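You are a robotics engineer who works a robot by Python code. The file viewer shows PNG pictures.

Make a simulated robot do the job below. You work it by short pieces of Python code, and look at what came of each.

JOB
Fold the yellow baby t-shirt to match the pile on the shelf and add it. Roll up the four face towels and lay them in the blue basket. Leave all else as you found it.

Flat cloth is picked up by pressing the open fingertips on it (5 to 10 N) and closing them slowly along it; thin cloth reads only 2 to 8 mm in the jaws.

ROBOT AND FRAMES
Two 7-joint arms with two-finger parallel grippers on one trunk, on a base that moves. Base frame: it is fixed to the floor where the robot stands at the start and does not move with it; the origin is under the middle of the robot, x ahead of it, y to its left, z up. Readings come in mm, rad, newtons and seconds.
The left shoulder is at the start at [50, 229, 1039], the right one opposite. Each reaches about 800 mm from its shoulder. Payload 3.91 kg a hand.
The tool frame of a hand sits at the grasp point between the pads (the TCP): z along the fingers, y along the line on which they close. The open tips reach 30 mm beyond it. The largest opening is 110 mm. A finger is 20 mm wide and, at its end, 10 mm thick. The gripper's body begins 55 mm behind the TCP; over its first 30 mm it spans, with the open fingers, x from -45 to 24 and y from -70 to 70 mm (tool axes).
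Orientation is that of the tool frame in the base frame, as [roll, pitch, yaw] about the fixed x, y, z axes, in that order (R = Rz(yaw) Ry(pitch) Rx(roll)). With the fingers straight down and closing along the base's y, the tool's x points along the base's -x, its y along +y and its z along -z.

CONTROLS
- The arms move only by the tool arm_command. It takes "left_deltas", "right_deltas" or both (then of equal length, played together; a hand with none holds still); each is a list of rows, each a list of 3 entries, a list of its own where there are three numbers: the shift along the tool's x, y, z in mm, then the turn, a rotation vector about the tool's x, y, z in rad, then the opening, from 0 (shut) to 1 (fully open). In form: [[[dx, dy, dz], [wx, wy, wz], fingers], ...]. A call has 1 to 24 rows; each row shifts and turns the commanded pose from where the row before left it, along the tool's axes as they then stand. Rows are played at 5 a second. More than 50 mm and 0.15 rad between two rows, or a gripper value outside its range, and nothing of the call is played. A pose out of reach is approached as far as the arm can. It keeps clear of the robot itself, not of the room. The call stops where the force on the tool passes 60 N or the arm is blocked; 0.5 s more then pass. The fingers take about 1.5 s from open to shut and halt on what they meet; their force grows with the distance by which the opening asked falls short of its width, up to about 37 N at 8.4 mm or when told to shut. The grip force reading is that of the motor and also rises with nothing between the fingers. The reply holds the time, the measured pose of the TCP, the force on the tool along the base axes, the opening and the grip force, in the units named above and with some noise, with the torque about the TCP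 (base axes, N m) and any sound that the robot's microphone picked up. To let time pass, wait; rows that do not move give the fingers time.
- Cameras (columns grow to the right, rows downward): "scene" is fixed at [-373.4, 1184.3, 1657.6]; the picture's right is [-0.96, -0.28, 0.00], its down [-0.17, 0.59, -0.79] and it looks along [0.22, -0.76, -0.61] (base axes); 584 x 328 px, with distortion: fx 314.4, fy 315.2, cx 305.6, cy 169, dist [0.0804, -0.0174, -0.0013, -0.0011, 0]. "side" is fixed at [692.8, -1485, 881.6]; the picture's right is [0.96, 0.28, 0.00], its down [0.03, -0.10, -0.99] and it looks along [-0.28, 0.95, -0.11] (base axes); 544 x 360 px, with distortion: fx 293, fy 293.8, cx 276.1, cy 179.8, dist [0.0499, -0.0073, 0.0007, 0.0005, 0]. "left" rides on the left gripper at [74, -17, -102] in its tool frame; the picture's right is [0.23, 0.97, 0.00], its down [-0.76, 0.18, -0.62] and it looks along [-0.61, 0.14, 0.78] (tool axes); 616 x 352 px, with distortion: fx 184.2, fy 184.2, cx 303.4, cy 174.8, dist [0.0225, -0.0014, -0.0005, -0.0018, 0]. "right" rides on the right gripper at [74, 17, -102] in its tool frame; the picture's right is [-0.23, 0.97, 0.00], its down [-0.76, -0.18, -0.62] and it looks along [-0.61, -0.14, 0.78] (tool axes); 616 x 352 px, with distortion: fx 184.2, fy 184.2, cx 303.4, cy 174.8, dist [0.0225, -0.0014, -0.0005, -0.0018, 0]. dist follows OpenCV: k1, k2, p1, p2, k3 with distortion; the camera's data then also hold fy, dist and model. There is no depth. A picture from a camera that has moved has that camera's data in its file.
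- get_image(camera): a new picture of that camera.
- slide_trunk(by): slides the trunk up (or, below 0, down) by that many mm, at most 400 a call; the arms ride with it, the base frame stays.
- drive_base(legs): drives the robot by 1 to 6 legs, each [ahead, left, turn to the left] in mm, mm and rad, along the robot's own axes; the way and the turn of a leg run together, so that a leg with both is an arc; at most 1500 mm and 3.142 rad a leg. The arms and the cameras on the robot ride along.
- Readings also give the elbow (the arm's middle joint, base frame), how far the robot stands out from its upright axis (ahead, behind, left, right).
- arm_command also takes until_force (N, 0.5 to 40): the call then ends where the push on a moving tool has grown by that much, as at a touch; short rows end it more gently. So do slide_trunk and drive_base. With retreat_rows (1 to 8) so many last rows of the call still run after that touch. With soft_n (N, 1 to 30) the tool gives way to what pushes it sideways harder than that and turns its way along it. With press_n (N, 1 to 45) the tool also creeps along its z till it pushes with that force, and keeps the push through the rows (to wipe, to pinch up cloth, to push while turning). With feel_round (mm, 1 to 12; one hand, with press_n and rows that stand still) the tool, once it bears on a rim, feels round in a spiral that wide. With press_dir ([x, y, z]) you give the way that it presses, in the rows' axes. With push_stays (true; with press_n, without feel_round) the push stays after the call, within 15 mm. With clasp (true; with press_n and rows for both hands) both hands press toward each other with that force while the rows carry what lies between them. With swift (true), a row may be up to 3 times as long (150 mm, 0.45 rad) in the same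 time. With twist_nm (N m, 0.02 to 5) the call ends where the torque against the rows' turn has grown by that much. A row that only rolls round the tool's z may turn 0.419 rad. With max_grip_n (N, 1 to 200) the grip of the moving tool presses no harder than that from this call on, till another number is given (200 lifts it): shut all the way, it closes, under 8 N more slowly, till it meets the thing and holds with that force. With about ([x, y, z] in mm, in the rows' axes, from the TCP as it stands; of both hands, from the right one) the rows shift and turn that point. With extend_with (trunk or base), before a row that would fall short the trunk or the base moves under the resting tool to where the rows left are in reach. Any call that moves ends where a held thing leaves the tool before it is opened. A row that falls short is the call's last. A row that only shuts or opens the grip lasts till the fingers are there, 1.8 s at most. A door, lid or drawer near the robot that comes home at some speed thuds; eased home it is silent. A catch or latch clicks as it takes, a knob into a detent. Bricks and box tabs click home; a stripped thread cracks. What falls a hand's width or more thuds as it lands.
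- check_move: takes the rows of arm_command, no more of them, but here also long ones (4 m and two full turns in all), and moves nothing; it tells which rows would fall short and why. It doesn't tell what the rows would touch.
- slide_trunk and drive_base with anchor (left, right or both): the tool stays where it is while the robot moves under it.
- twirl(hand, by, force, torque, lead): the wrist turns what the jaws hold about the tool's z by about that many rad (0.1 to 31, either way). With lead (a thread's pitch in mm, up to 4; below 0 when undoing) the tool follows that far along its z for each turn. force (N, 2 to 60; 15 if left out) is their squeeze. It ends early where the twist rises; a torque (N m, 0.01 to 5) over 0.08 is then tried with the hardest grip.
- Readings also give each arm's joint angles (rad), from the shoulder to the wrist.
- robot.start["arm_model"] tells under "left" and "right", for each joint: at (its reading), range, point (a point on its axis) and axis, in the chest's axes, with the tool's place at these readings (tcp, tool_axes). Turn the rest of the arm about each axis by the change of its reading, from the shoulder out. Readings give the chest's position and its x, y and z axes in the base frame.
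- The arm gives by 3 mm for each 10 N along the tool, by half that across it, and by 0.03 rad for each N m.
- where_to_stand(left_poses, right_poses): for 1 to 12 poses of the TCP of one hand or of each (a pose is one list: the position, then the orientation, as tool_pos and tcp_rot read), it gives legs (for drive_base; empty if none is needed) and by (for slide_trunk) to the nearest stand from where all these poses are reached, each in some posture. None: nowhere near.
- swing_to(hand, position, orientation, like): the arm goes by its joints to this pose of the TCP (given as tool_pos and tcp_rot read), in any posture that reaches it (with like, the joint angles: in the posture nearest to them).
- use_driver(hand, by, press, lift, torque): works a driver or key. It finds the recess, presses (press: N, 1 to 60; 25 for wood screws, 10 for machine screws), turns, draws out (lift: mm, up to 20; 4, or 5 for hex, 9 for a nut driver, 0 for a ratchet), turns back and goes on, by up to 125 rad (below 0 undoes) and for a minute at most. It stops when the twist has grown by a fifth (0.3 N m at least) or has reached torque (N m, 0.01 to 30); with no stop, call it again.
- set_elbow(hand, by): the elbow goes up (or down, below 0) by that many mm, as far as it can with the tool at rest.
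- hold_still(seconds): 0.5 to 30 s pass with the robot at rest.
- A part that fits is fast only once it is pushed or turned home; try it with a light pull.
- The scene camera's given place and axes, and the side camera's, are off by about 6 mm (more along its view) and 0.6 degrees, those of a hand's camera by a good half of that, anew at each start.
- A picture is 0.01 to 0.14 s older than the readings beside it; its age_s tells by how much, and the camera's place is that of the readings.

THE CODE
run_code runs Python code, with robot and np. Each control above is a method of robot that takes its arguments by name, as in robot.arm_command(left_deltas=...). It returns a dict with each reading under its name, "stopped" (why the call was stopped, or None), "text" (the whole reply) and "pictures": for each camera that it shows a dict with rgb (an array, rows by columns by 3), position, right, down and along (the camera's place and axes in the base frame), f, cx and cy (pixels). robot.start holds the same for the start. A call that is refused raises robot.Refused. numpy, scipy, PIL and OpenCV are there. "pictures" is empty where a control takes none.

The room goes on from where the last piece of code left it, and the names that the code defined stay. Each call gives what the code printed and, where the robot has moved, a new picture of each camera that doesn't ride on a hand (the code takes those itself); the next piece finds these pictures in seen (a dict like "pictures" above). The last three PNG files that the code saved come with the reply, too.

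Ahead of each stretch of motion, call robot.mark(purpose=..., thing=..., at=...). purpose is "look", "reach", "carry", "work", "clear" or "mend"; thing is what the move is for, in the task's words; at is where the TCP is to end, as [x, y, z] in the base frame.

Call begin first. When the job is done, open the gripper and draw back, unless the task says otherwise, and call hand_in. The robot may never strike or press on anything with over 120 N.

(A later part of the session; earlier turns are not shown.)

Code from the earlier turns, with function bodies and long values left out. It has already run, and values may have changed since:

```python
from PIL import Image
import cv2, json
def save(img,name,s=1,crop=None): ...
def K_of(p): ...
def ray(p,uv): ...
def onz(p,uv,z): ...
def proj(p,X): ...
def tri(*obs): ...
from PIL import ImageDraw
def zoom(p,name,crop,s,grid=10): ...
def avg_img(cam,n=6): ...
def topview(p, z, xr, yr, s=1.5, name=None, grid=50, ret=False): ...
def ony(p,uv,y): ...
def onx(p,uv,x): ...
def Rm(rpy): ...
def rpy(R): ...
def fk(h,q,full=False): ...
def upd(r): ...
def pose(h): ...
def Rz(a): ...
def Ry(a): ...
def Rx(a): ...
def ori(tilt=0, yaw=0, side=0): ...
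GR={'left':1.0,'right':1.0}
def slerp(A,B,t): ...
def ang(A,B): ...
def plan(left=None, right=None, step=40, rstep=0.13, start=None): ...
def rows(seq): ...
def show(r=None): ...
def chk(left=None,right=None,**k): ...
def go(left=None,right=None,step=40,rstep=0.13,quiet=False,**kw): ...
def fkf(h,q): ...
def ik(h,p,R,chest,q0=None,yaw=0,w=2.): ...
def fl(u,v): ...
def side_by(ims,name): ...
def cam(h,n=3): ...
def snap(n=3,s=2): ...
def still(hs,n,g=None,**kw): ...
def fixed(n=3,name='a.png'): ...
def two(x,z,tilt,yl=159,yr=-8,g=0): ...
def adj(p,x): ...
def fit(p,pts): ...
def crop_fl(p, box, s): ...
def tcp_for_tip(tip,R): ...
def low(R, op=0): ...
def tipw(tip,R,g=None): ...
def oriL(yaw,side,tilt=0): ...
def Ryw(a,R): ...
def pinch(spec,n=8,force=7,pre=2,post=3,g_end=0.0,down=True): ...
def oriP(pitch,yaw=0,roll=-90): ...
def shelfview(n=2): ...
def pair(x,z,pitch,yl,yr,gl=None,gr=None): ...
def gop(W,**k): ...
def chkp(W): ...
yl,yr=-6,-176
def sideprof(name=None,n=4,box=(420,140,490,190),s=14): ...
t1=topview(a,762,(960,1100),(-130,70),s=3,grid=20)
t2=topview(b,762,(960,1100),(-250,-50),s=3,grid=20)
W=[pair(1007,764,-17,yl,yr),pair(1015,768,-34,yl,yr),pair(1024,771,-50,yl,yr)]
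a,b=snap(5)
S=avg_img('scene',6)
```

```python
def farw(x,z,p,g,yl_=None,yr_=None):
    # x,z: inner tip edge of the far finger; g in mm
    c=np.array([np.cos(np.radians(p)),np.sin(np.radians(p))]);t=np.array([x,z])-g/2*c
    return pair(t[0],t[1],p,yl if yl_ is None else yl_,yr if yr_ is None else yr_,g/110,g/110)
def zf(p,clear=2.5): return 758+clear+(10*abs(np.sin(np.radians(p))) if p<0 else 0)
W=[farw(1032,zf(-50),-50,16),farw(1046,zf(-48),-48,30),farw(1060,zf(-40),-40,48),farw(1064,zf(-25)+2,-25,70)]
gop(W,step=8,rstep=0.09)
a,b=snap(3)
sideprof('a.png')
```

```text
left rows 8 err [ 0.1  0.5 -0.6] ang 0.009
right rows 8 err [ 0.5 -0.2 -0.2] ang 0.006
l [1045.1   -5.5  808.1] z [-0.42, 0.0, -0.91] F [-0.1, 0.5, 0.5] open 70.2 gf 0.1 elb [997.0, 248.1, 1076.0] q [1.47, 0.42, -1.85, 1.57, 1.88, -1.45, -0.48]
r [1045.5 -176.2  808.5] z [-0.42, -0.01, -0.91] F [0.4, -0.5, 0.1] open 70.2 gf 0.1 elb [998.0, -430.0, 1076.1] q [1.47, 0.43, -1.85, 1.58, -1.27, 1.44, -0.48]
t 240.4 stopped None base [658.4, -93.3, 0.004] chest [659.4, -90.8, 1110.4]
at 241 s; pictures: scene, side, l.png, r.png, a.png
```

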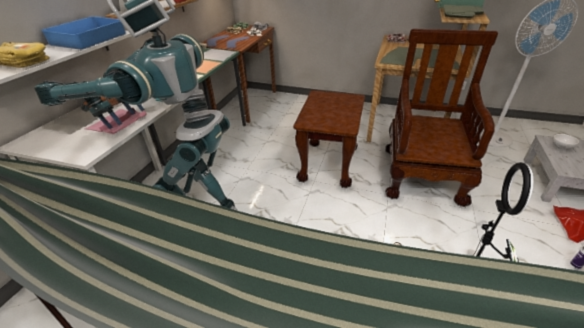

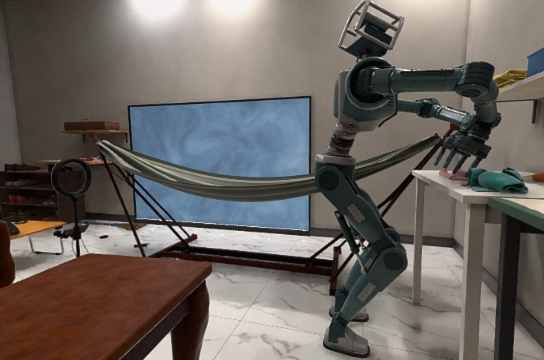

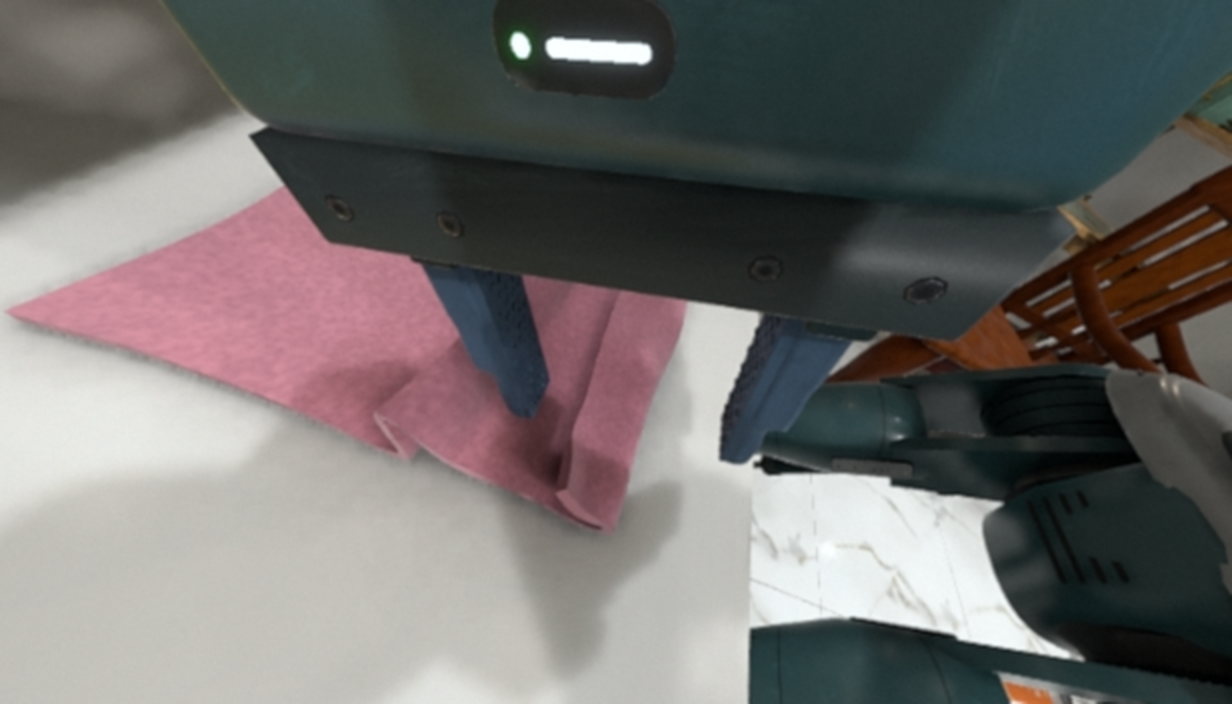

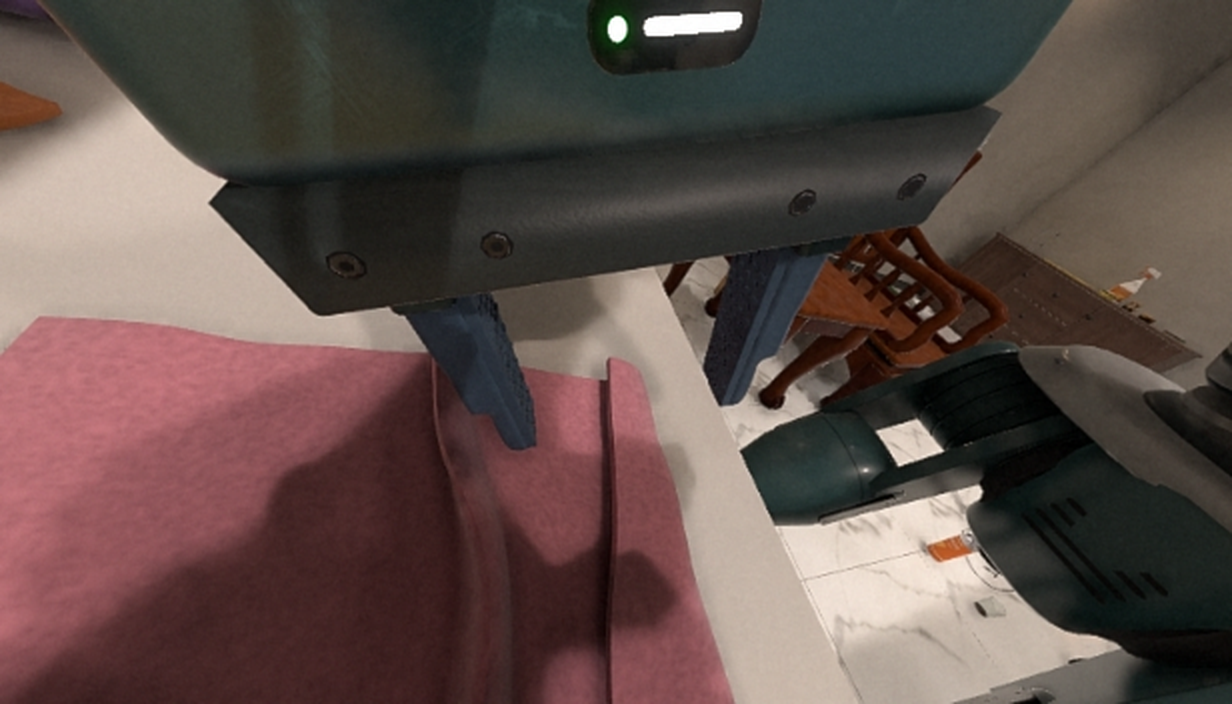

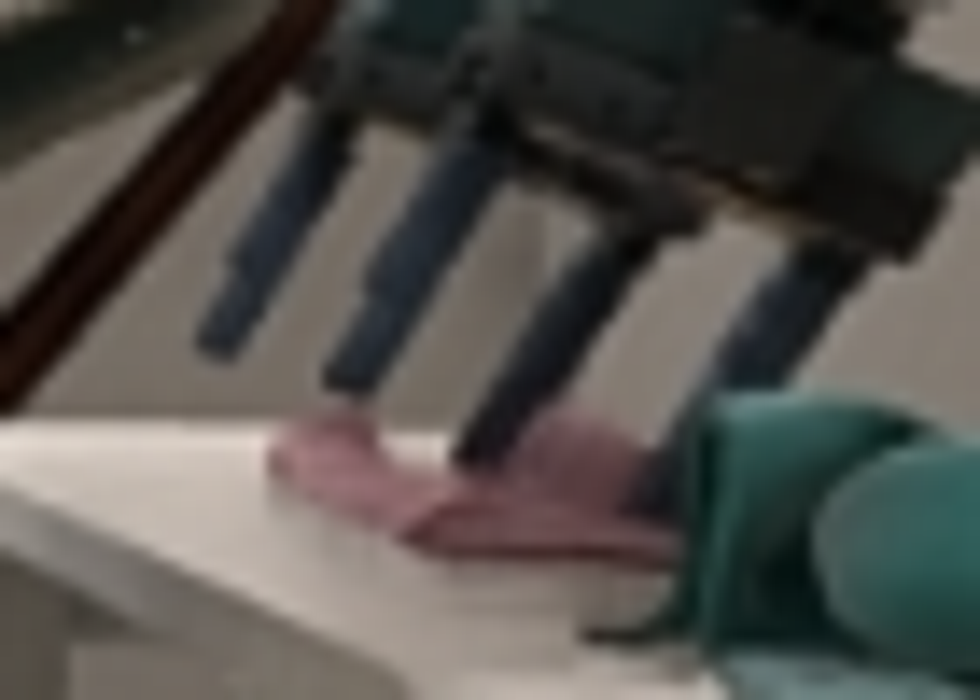

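```python
a,b=snap(4)
t1=topview(a,760,(970,1230),(-130,70),s=3,grid=20)
t2=topview(b,760,(970,1230),(-250,-50),s=3,grid=20)
side_by([t1,t2],'a.png')
side_by([crop_fl(a,(340,320,700,560),5),crop_fl(b,(400,280,760,700),3.5)],'b.png')
S=avg_img('scene',6)
Image.fromarray(S['rgb']).crop((75,90,165,150)).resize((1260,840),Image.BICUBIC).save('c.png')
```

```text
at 241 s; pictures: a.png, b.png, c.png
```

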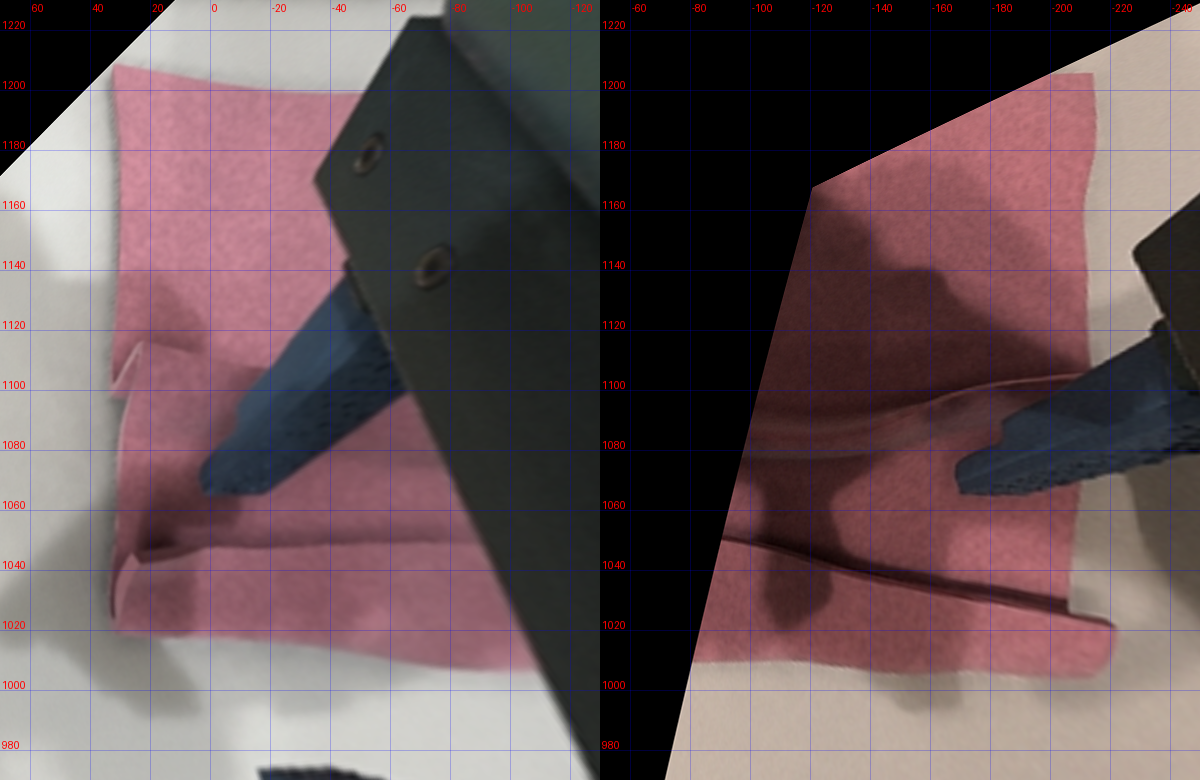

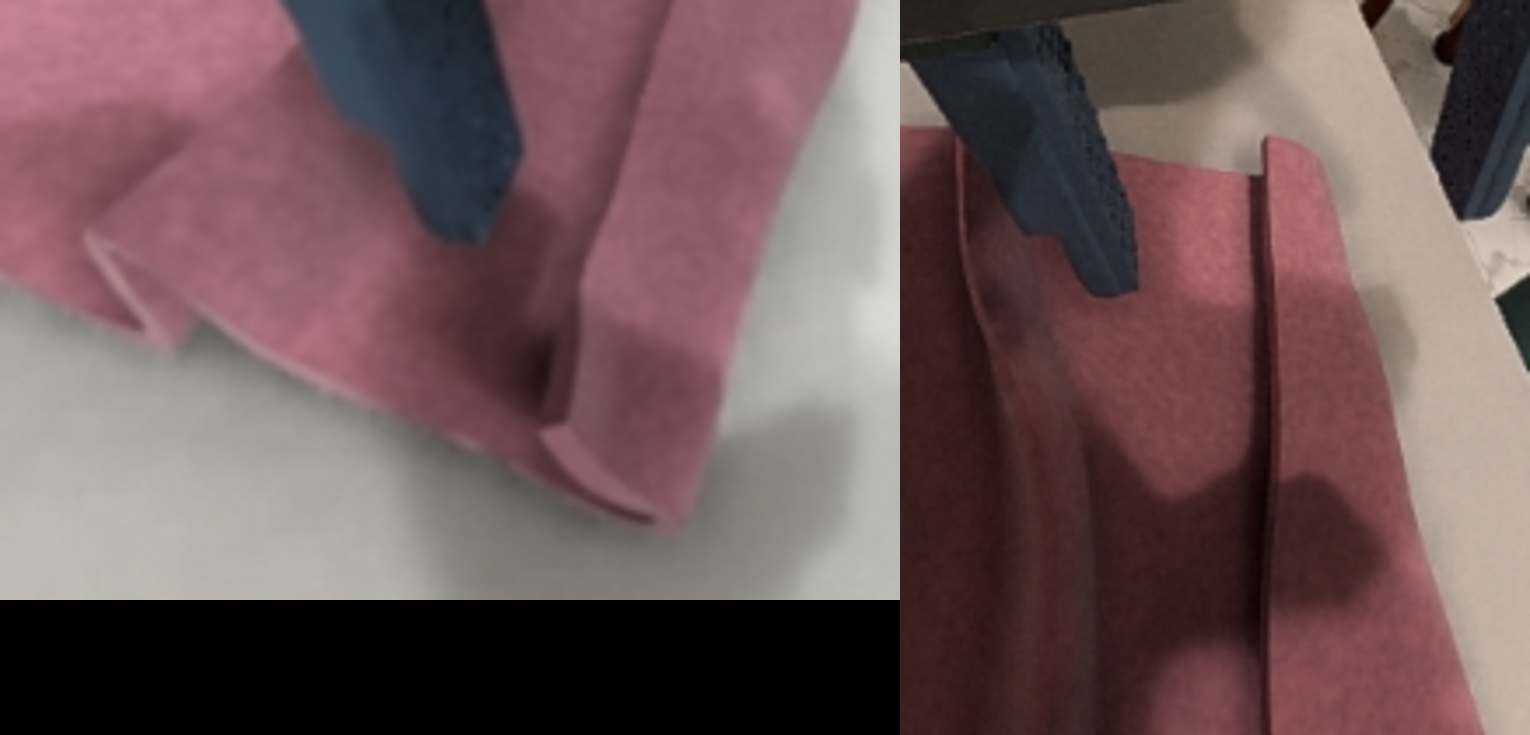

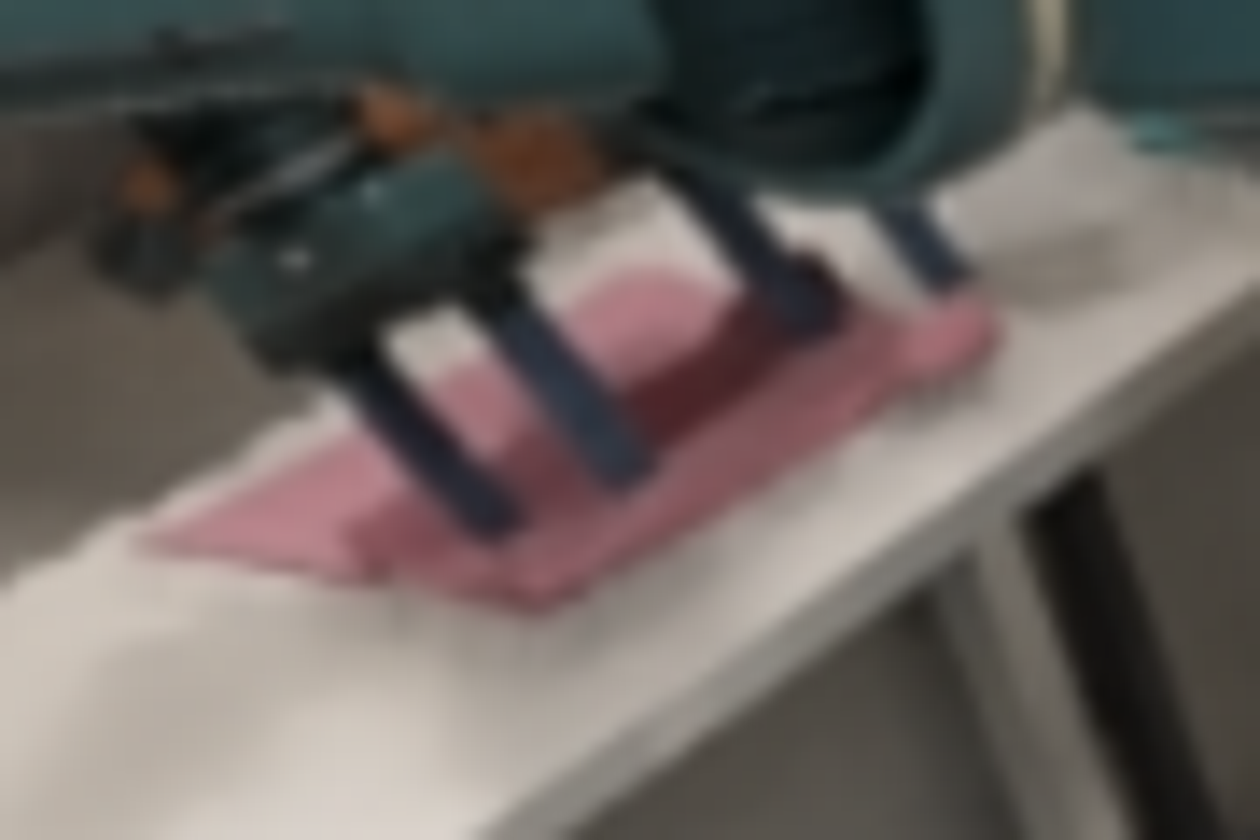

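```python
def planeview(p,y,xr,zr,s=5,grid=10):
    xs=np.arange(xr[0],xr[1],1/s); zs=np.arange(zr[1],zr[0],-1/s)
    X,Z=np.meshgrid(xs,zs)
    pts=np.stack([X.ravel(),np.full(X.size,y),Z.ravel()],1)-p['position']
    c=pts@np.array([p['right'],p['down'],p['along']]).T
    zz=np.where(c[:,2]>1,c[:,2],np.nan)
    a=c[:,0]/zz;b=c[:,1]/zz;r2=a*a+b*b
    k1,k2,p1,p2,k3=p['dist'];f=1+k1*r2+k2*r2*r2
    u=p['f']*(a*f+2*p1*a*b+p2*(r2+2*a*a))+p['cx']; v=p['fy']*(b*f+p1*(r2+2*b*b)+2*p2*a*b)+p['cy']
    bad=~np.isfinite(u)|(r2>6); u[bad]=-100;v[bad]=-100
    im=cv2.remap(p['rgb'],u.reshape(X.shape).astype(np.float32),v.reshape(X.shape).astype(np.float32),cv2.INTER_CUBIC)
    I=Image.fromarray(im);d=ImageDraw.Draw(I,'RGBA')
    if grid:
        for x in range(int(np.ceil(xr[0]/grid))*grid,int(xr[1]),grid):
            r=(x-xr[0])*s; d.line([(r,0),(r,I.height)],fill=(0,0,255,40)); d.text((r+1,2),str(x),fill=(255,0,0))
        for z in range(int(np.ceil(zr[0]/grid))*grid,int(zr[1]),grid):
            r=(zr[1]-z)*s; d.line([(0,r),(I.width,r)],fill=(0,0,255,40)); d.text((2,r-11),str(z),fill=(255,0,0))
    return I
a=cam('left',10);b=cam('right',10)
planeview(a,31,(1000,1220),(730,820),s=7).save('a.png')
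planeview(b,-209,(990,1210),(730,820),s=7).save('b.png')
print(a['position'],b['position'])
```

```text
[1074.2   64.9  906.9] [1105.6  -99.5  893.7]
at 241 s; pictures: a.png, b.png
```

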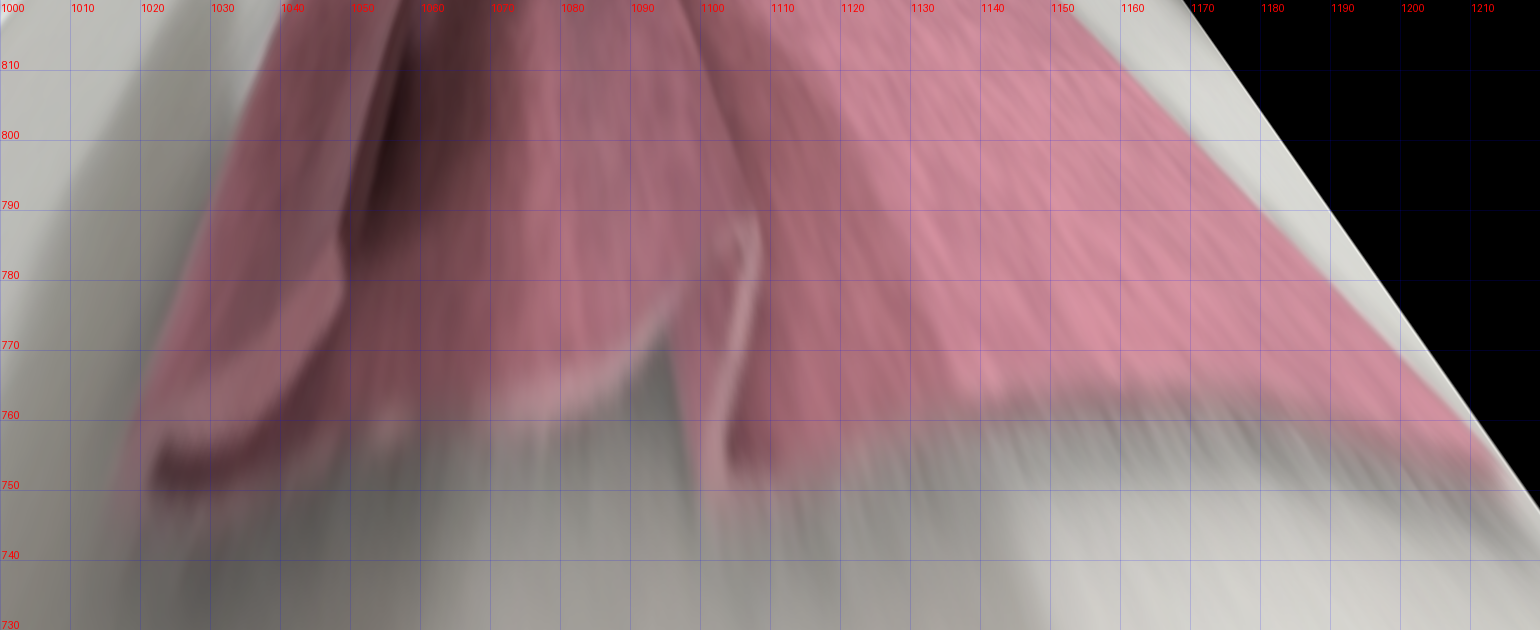

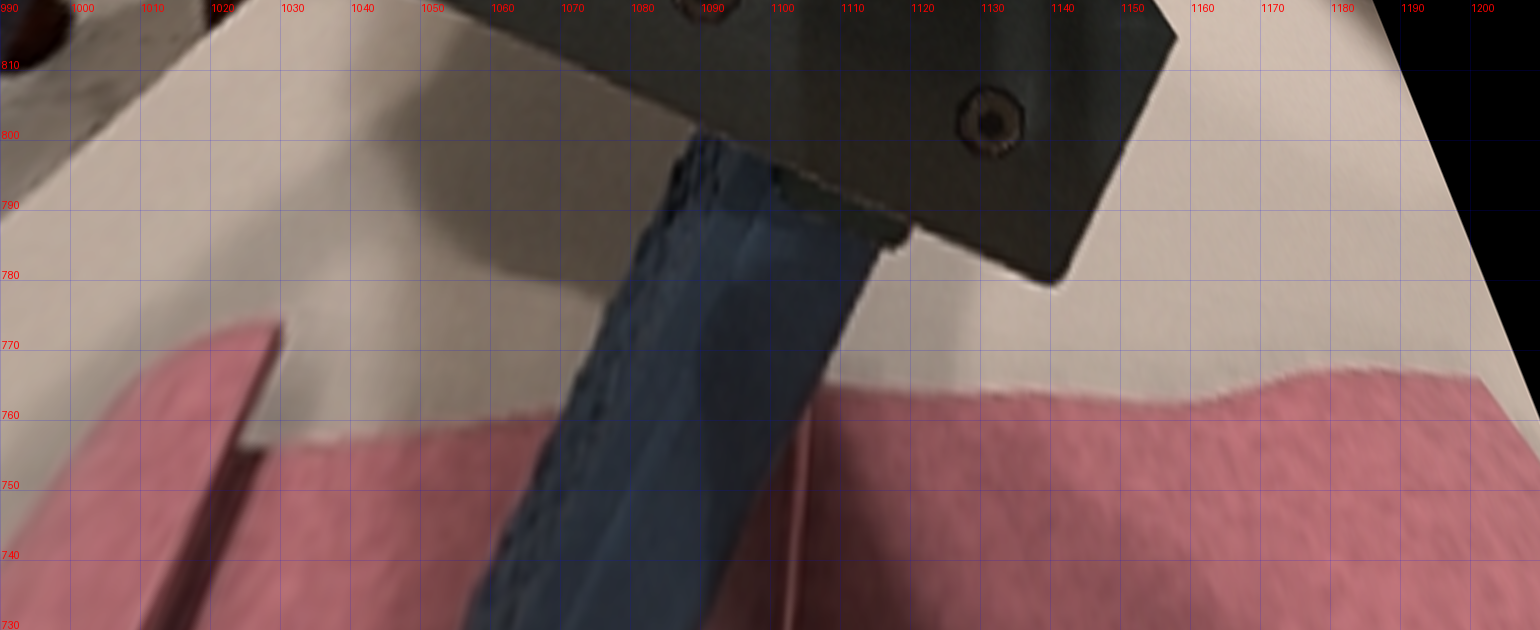

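```python
robot.mark(purpose='mend',thing='pink face towel: pull the pleat out',at=[965,-6,795])
def slide(spec,n,force,pre=1,g=None):
    d={}
    for h,v in spec.items():
        R=pose(h)[1];s=(R.T@np.array(v,float)/n).tolist()
        gs=np.linspace(GR[h],GR[h] if g is None else g,n+1)[1:]
        d[h+'_deltas']=[[[0,0,0],[0,0,0],GR[h]]]*pre+[[s,[0,0,0],float(x)] for x in gs]
        GR[h]=float(gs[-1])
    pd=(pose(next(iter(spec)))[1].T@np.array([0,0,-1.])).round(3).tolist()
    r=upd(robot.arm_command(**d,press_n=force,press_dir=pd));show();return r
gop([farw(1064,zf(-12,-0.5),-12,70)],rstep=0.1,quiet=True)
slide({'left':(-80,0,0),'right':(-70,0,0)},7,3,pre=2)
a,b=snap(3)
t1=topview(a,757,(900,1230),(-130,70),s=3,grid=20)
t2=topview(b,757,(900,1230),(-250,-50),s=3,grid=20)
side_by([t1,t2],'a.png')
```

```text
l [955.5  -6.2 795.7] z [-0.21, -0.0, -0.98] F [1.5, -0.4, 3.9] open 70.2 gf 0.3 elb [986.0, 277.0, 1083.8] q [1.5, 0.52, -1.95, 2.07, 1.52, -1.24, -0.04]
r [ 966.1 -175.9  795.7] z [-0.2, -0.0, -0.98] F [1.4, 0.0, 2.8] open 70.4 gf 0.3 elb [986.0, -458.1, 1081.8] q [1.49, 0.52, -1.93, 2.04, -1.61, 1.26, -0.07]
t 244.2 stopped None base [658.3, -93.3, 0.004] chest [659.1, -90.8, 1110.5]
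at 244 s; pictures: scene, side, l.png, r.png, a.png
```

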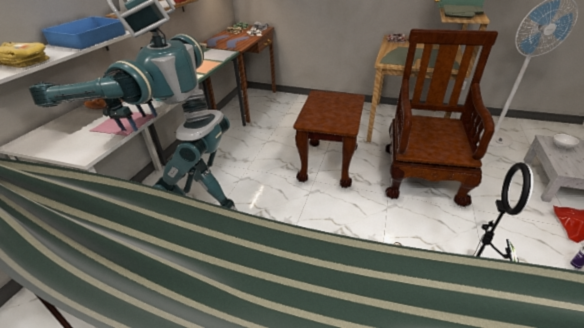

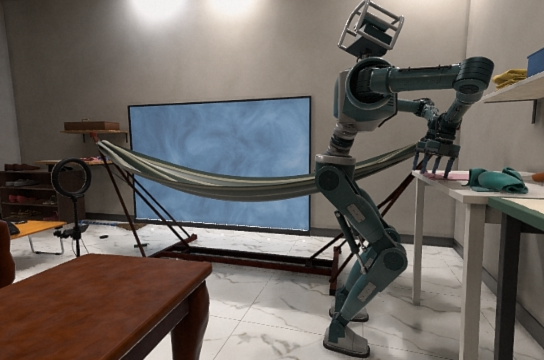

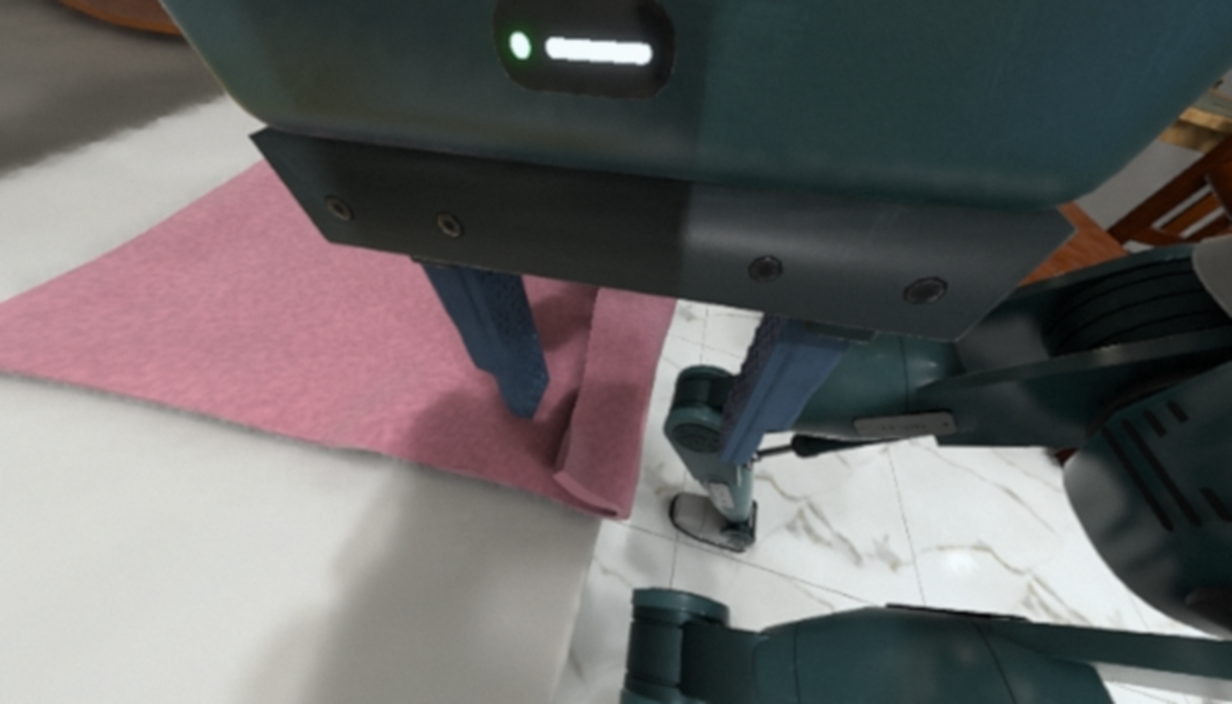

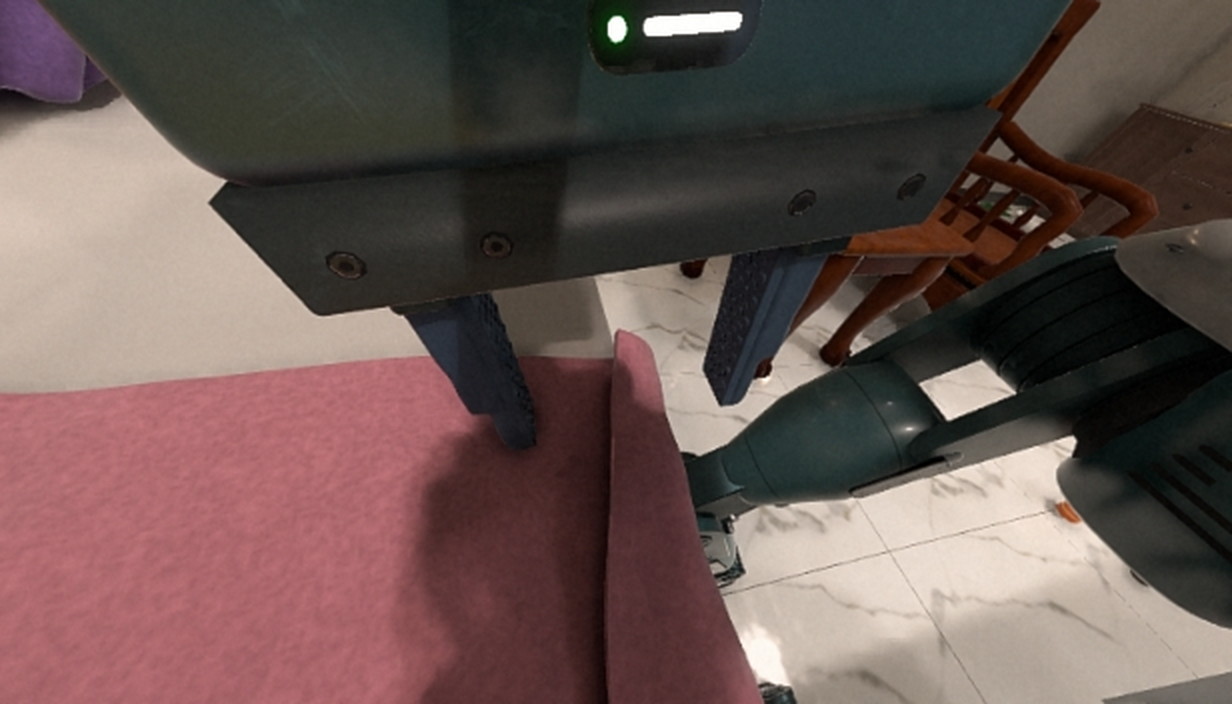

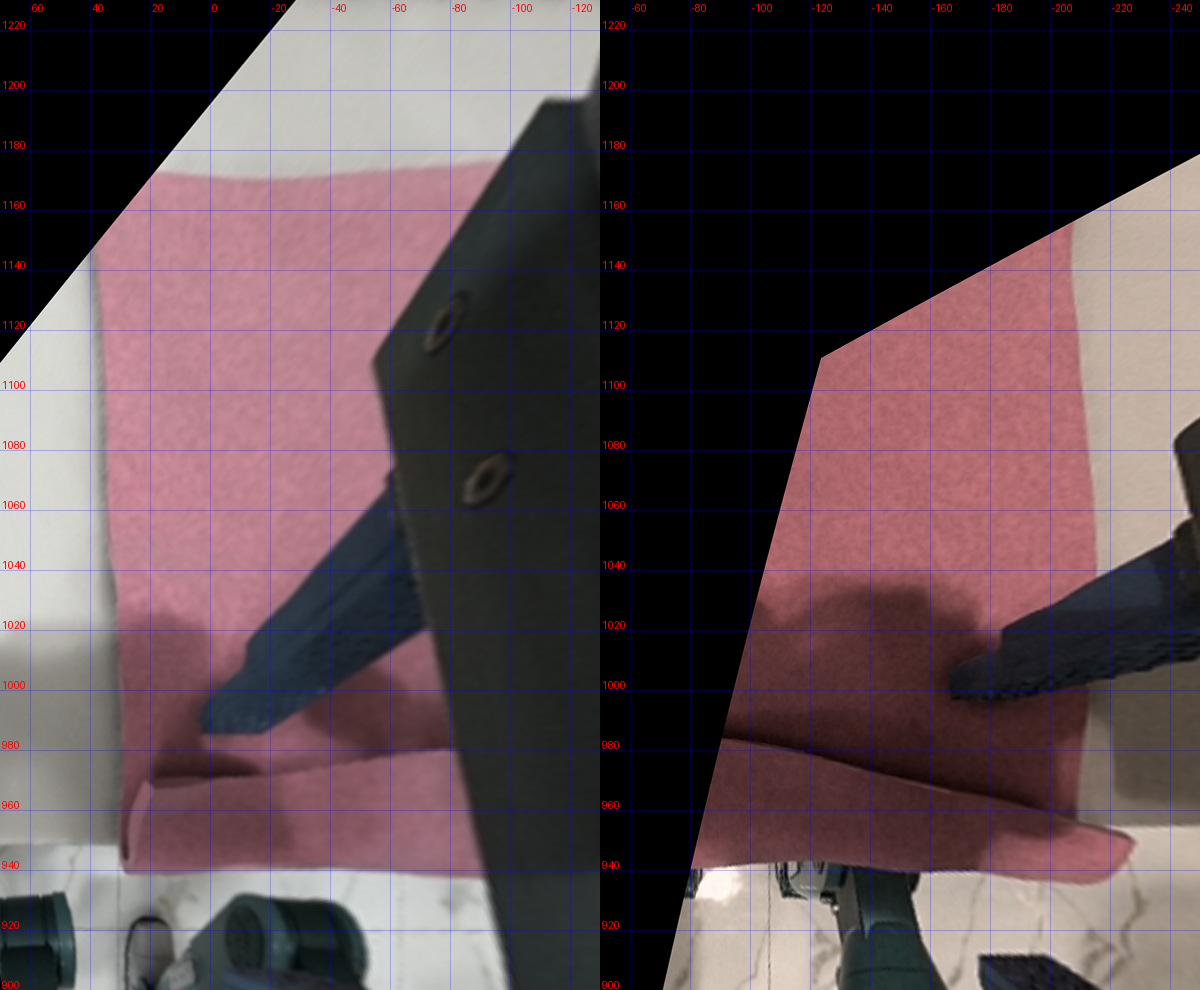

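```python
def nw(xl,xr,z,p,g):
    # inner tip edge of the near finger at (x,z), for left and right
    c=np.array([np.cos(np.radians(p)),np.sin(np.radians(p))]);out=[]
    for x,y in ((xl,yl),(xr,yr)):
        t=np.array([x,z])+max(g,6)/2*c;out.append(tipw((t[0],y,t[1]),oriP(p),g/110))
    return tuple(out)
EL,ER=950,953.5
for P in (60,50):
    W=[nw(918,922,778,-5,66),nw(918,920,755,25,50),nw(EL-20,ER-20,745,P,40),nw(EL-4,ER-4,745,P,40),nw(EL,ER,762,P,30)]
    print(P);chkp(W)
```

```text
60
left hand would fall short: row 3, 4, 5 (row 3: the arm would meet the robot's body; short by 16.0 mm and 0.471 rad; no clear posture reaches the last pose from here; it does with the base -71.0 mm ahead and 71.0 to the left; it does with the tool turned by [0.0, 0.524, 0.0] rad about the base axes; with extend_with the robot looks for a place from which the rows are in reach)
right hand would fall short: row 3, 4, 5 (row 3: the arm would meet the robot's body; short by 15.0 mm and 0.471 rad; no clear posture reaches the last pose from here; it does with the base -71.0 mm ahead and 71.0 to the left; it does with the tool turned by [0.0, 0.524, 0.0] rad about the base axes; with extend_with the robot looks for a place from which the rows are in reach)
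50
left hand would fall short: row 3, 4, 5 (row 3: the arm would meet the robot's body; short by 10.0 mm and 0.279 rad; no clear posture reaches the last pose from here; it does with the base -71.0 mm ahead and 71.0 to the left; it does with the tool turned by [0.0, 0.262, 0.0] rad about the base axes; with extend_with the robot looks for a place from which the rows are in reach)
right hand would fall short: row 3, 4, 5 (row 3: the arm would meet the robot's body; short by 10.0 mm and 0.279 rad; no clear posture reaches the last pose from here; it does with the base -71.0 mm ahead and 71.0 to the left; it does with the tool turned by [0.0, 0.262, 0.0] rad about the base axes; with extend_with the robot looks for a place from which the rows are in reach)
at 244 s; pictures: scene, side
```

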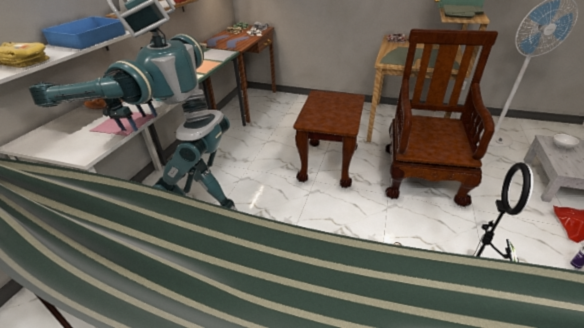

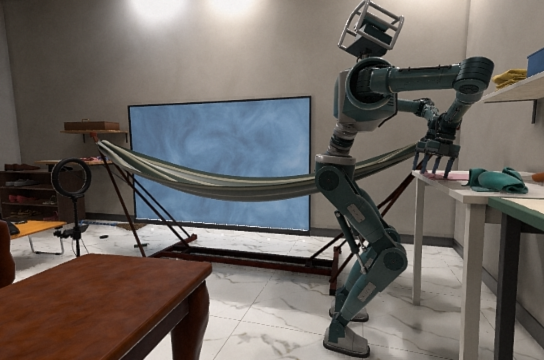

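```python
robot.mark(purpose='reach',thing='pink face towel: hem',at=[925,-6,775])
gop([nw(916,924,778,-3,68)],quiet=True)
r=upd(robot.drive_base(legs=[[-90,-8,0]],anchor='both'));print(r['stopped']);show()
for P in (60,):
    W=[nw(918,920,755,25,50),nw(EL-20,ER-20,745,P,40),nw(EL-4,ER-4,745,P,40),nw(EL,ER,762,P,30),pair(950,800,20,yl,yr),pair(1000,772,-50,yl,yr),pair(1025,790,-50,yl,yr)]
    print(P);chkp(W)
```

```text
None
l [956.2  -5.7 805.6] z [-0.06, 0.0, -1.0] F [-0.2, 0.0, 0.7] open 67.1 gf 0.0 elb [901.9, 266.9, 1103.0] q [1.57, 0.52, -1.95, 1.9, 1.5, -1.22, -0.19]
r [ 963.  -175.9  805. ] z [-0.06, -0.0, -1.0] F [0.1, 0.4, -0.1] open 67.3 gf 0.0 elb [908.0, -451.9, 1093.9] q [1.53, 0.47, -1.9, 1.85, -1.64, 1.25, -0.18]
t 247.7 stopped None base [571.5, -99.5, 0.001] chest [573.4, -98.7, 1111.3]
60
right hand would fall short: row 8 (row 8: joint 6 at its end (1 is at the shoulder); short by 9.0 mm and 0.0 rad; the last pose is in reach with the trunk moved by -50.0 mm; with extend_with the robot looks for a place from which the rows are in reach)
at 248 s; pictures: scene, side
```

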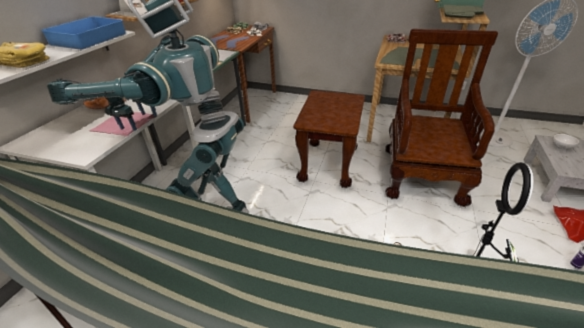

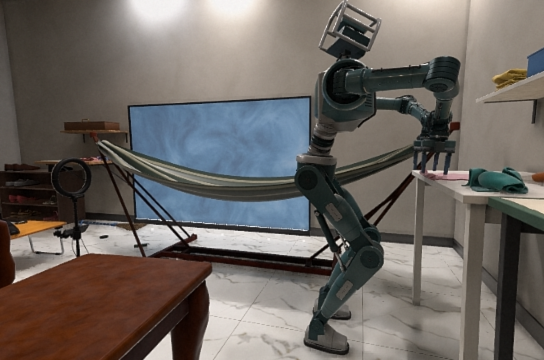

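```python
P=60
W=[nw(918,920,760,25,50),nw(EL-22,ER-24,744,P,40),nw(EL-5,ER-5,744,P,40)]
gop(W,step=12,rstep=0.14)
a,b=snap(3)
sideprof('a.png',box=(400,140,470,190))
```

```text
left rows 11 err [-0.4  0.3 -0.1] ang 0.004
right rows 11 err [-0.1  1.8  1.3] ang 0.009
l [928.6  -5.7 776.2] z [0.87, 0.0, -0.5] F [0.2, 0.3, 1.1] open 38.9 gf 0.1 elb [893.0, 233.0, 998.8] q [1.22, 0.39, -2.28, 2.2, -0.12, -1.8, 0.62]
r [ 932.4 -174.2  777.6] z [0.87, -0.01, -0.5] F [0.7, 0.5, 0.2] open 39.4 gf 0.0 elb [932.0, -314.9, 1079.9] q [1.52, -0.0, -2.55, 2.17, -2.87, 1.77, 1.09]
t 250.6 stopped None base [571.4, -99.5, 0.001] chest [573.0, -98.7, 1112.1]
at 251 s; pictures: scene, side, l.png, r.png, a.png
```

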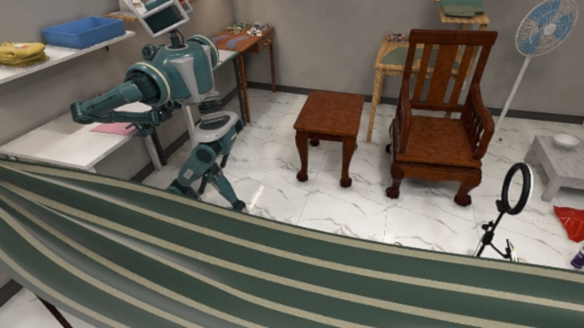

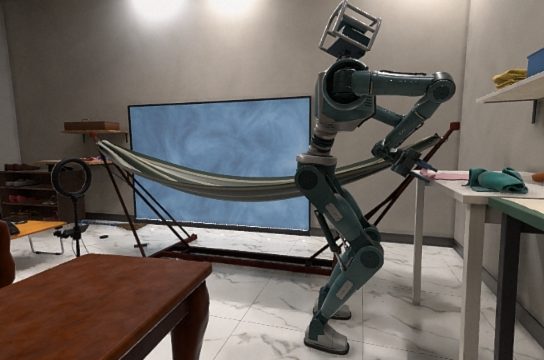

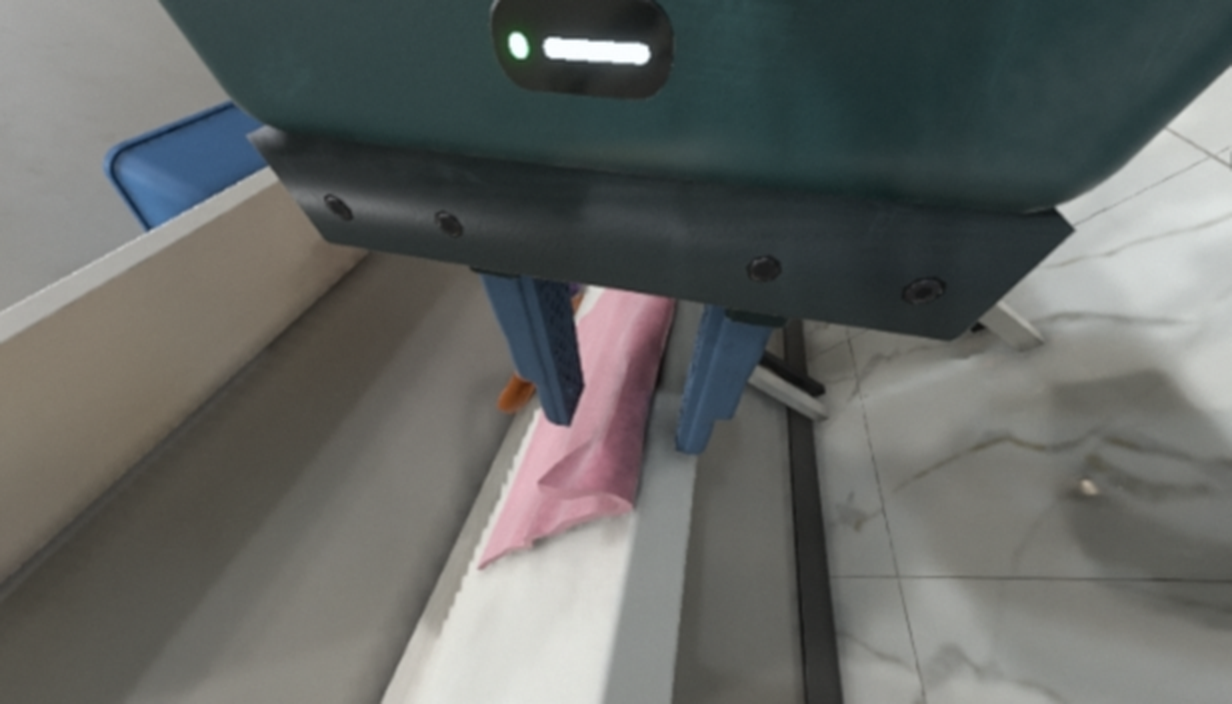

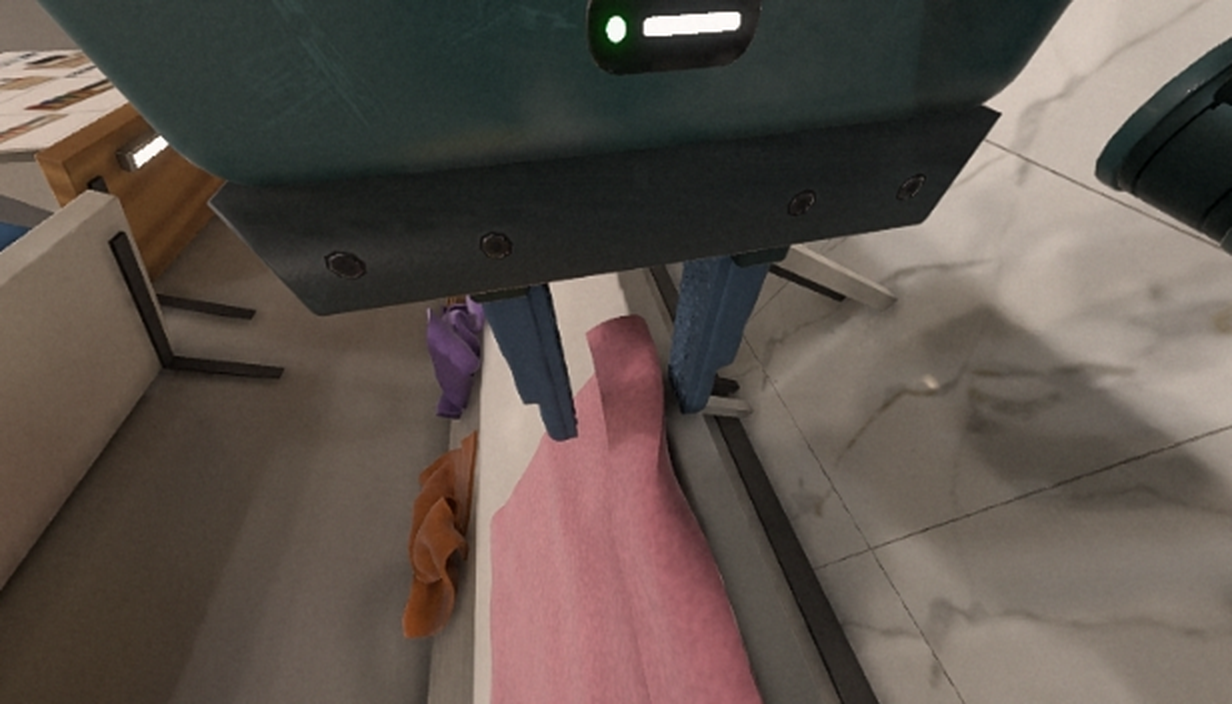

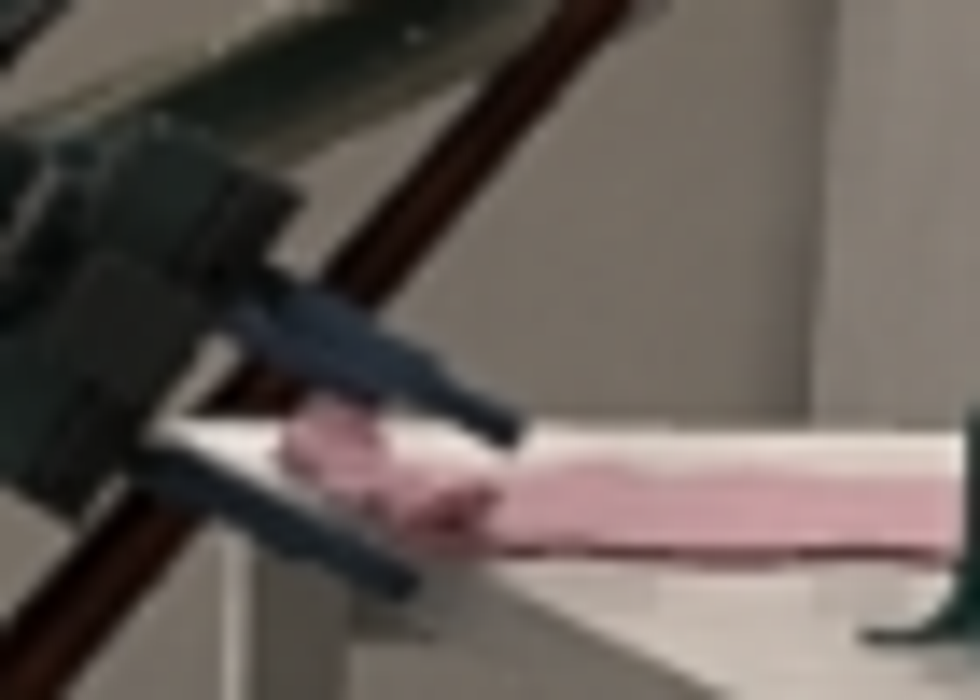

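```python
robot.mark(purpose='work',thing='pink face towel: roll up',at=[997,-6,794])
gop([nw(EL-4,ER-4,756,P,36),nw(EL,ER,762,P,16),nw(EL+1,ER+1,763,P,0)],step=5,quiet=True)
r=still(['left','right'],2);show()
a,b=snap(2)
c1=side_by([crop_fl(a,(440,280,800,600),4),crop_fl(b,(440,280,800,600),4)],'b.png')
def pr2(x,z,p,g=None,dx=3): return tipw((x,yl,z),oriP(p),g),tipw((x+dx,yr,z),oriP(p),g)
gop([pr2(945,783,38),pr2(952,789,5),pr2(965,783,-25),pr2(975,774,-48)],rstep=0.14)
a,b=snap(3)
sideprof('a.png',box=(400,140,470,190))
```

```text
l [927.3  -6.4 781. ] z [0.87, -0.0, -0.5] F [0.5, 0.2, 1.1] open 4.4 gf 37.2 elb [877.0, 252.0, 980.0] q [1.13, 0.45, -2.18, 2.22, -0.18, -1.79, 0.51]
r [ 931.5 -176.2  783.8] z [0.87, 0.0, -0.5] F [0.7, 0.3, 0.2] open 4.4 gf 36.3 elb [932.9, -313.9, 1089.0] q [1.55, -0.01, -2.56, 2.2, -2.86, 1.76, 1.11]
t 252.6 stopped None base [571.4, -99.5, 0.001] chest [573.0, -98.7, 1111.6]
left rows 15 err [-0.2 -0.5  0.5] ang 0.007
right rows 15 err [-0.5  1.  -0.1] ang 0.006
l [997.1  -6.5 794.6] z [-0.74, 0.01, -0.67] F [0.0, 0.0, 1.4] open 4.2 gf 37.4 elb [914.0, 170.9, 1011.1] q [1.24, 0.19, -1.62, 0.9, 1.94, -1.92, -0.82]
r [ 999.8 -175.   794. ] z [-0.75, -0.0, -0.67] F [-0.1, -0.1, 0.0] open 4.0 gf 37.4 elb [927.9, -339.0, 1053.1] q [1.41, 0.1, -2.05, 0.84, -0.82, 1.77, -0.92]
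t 256.1 stopped None base [571.4, -99.5, 0.001] chest [572.8, -98.8, 1111.9]
at 256 s; pictures: scene, side, l.png, r.png, a.png
```

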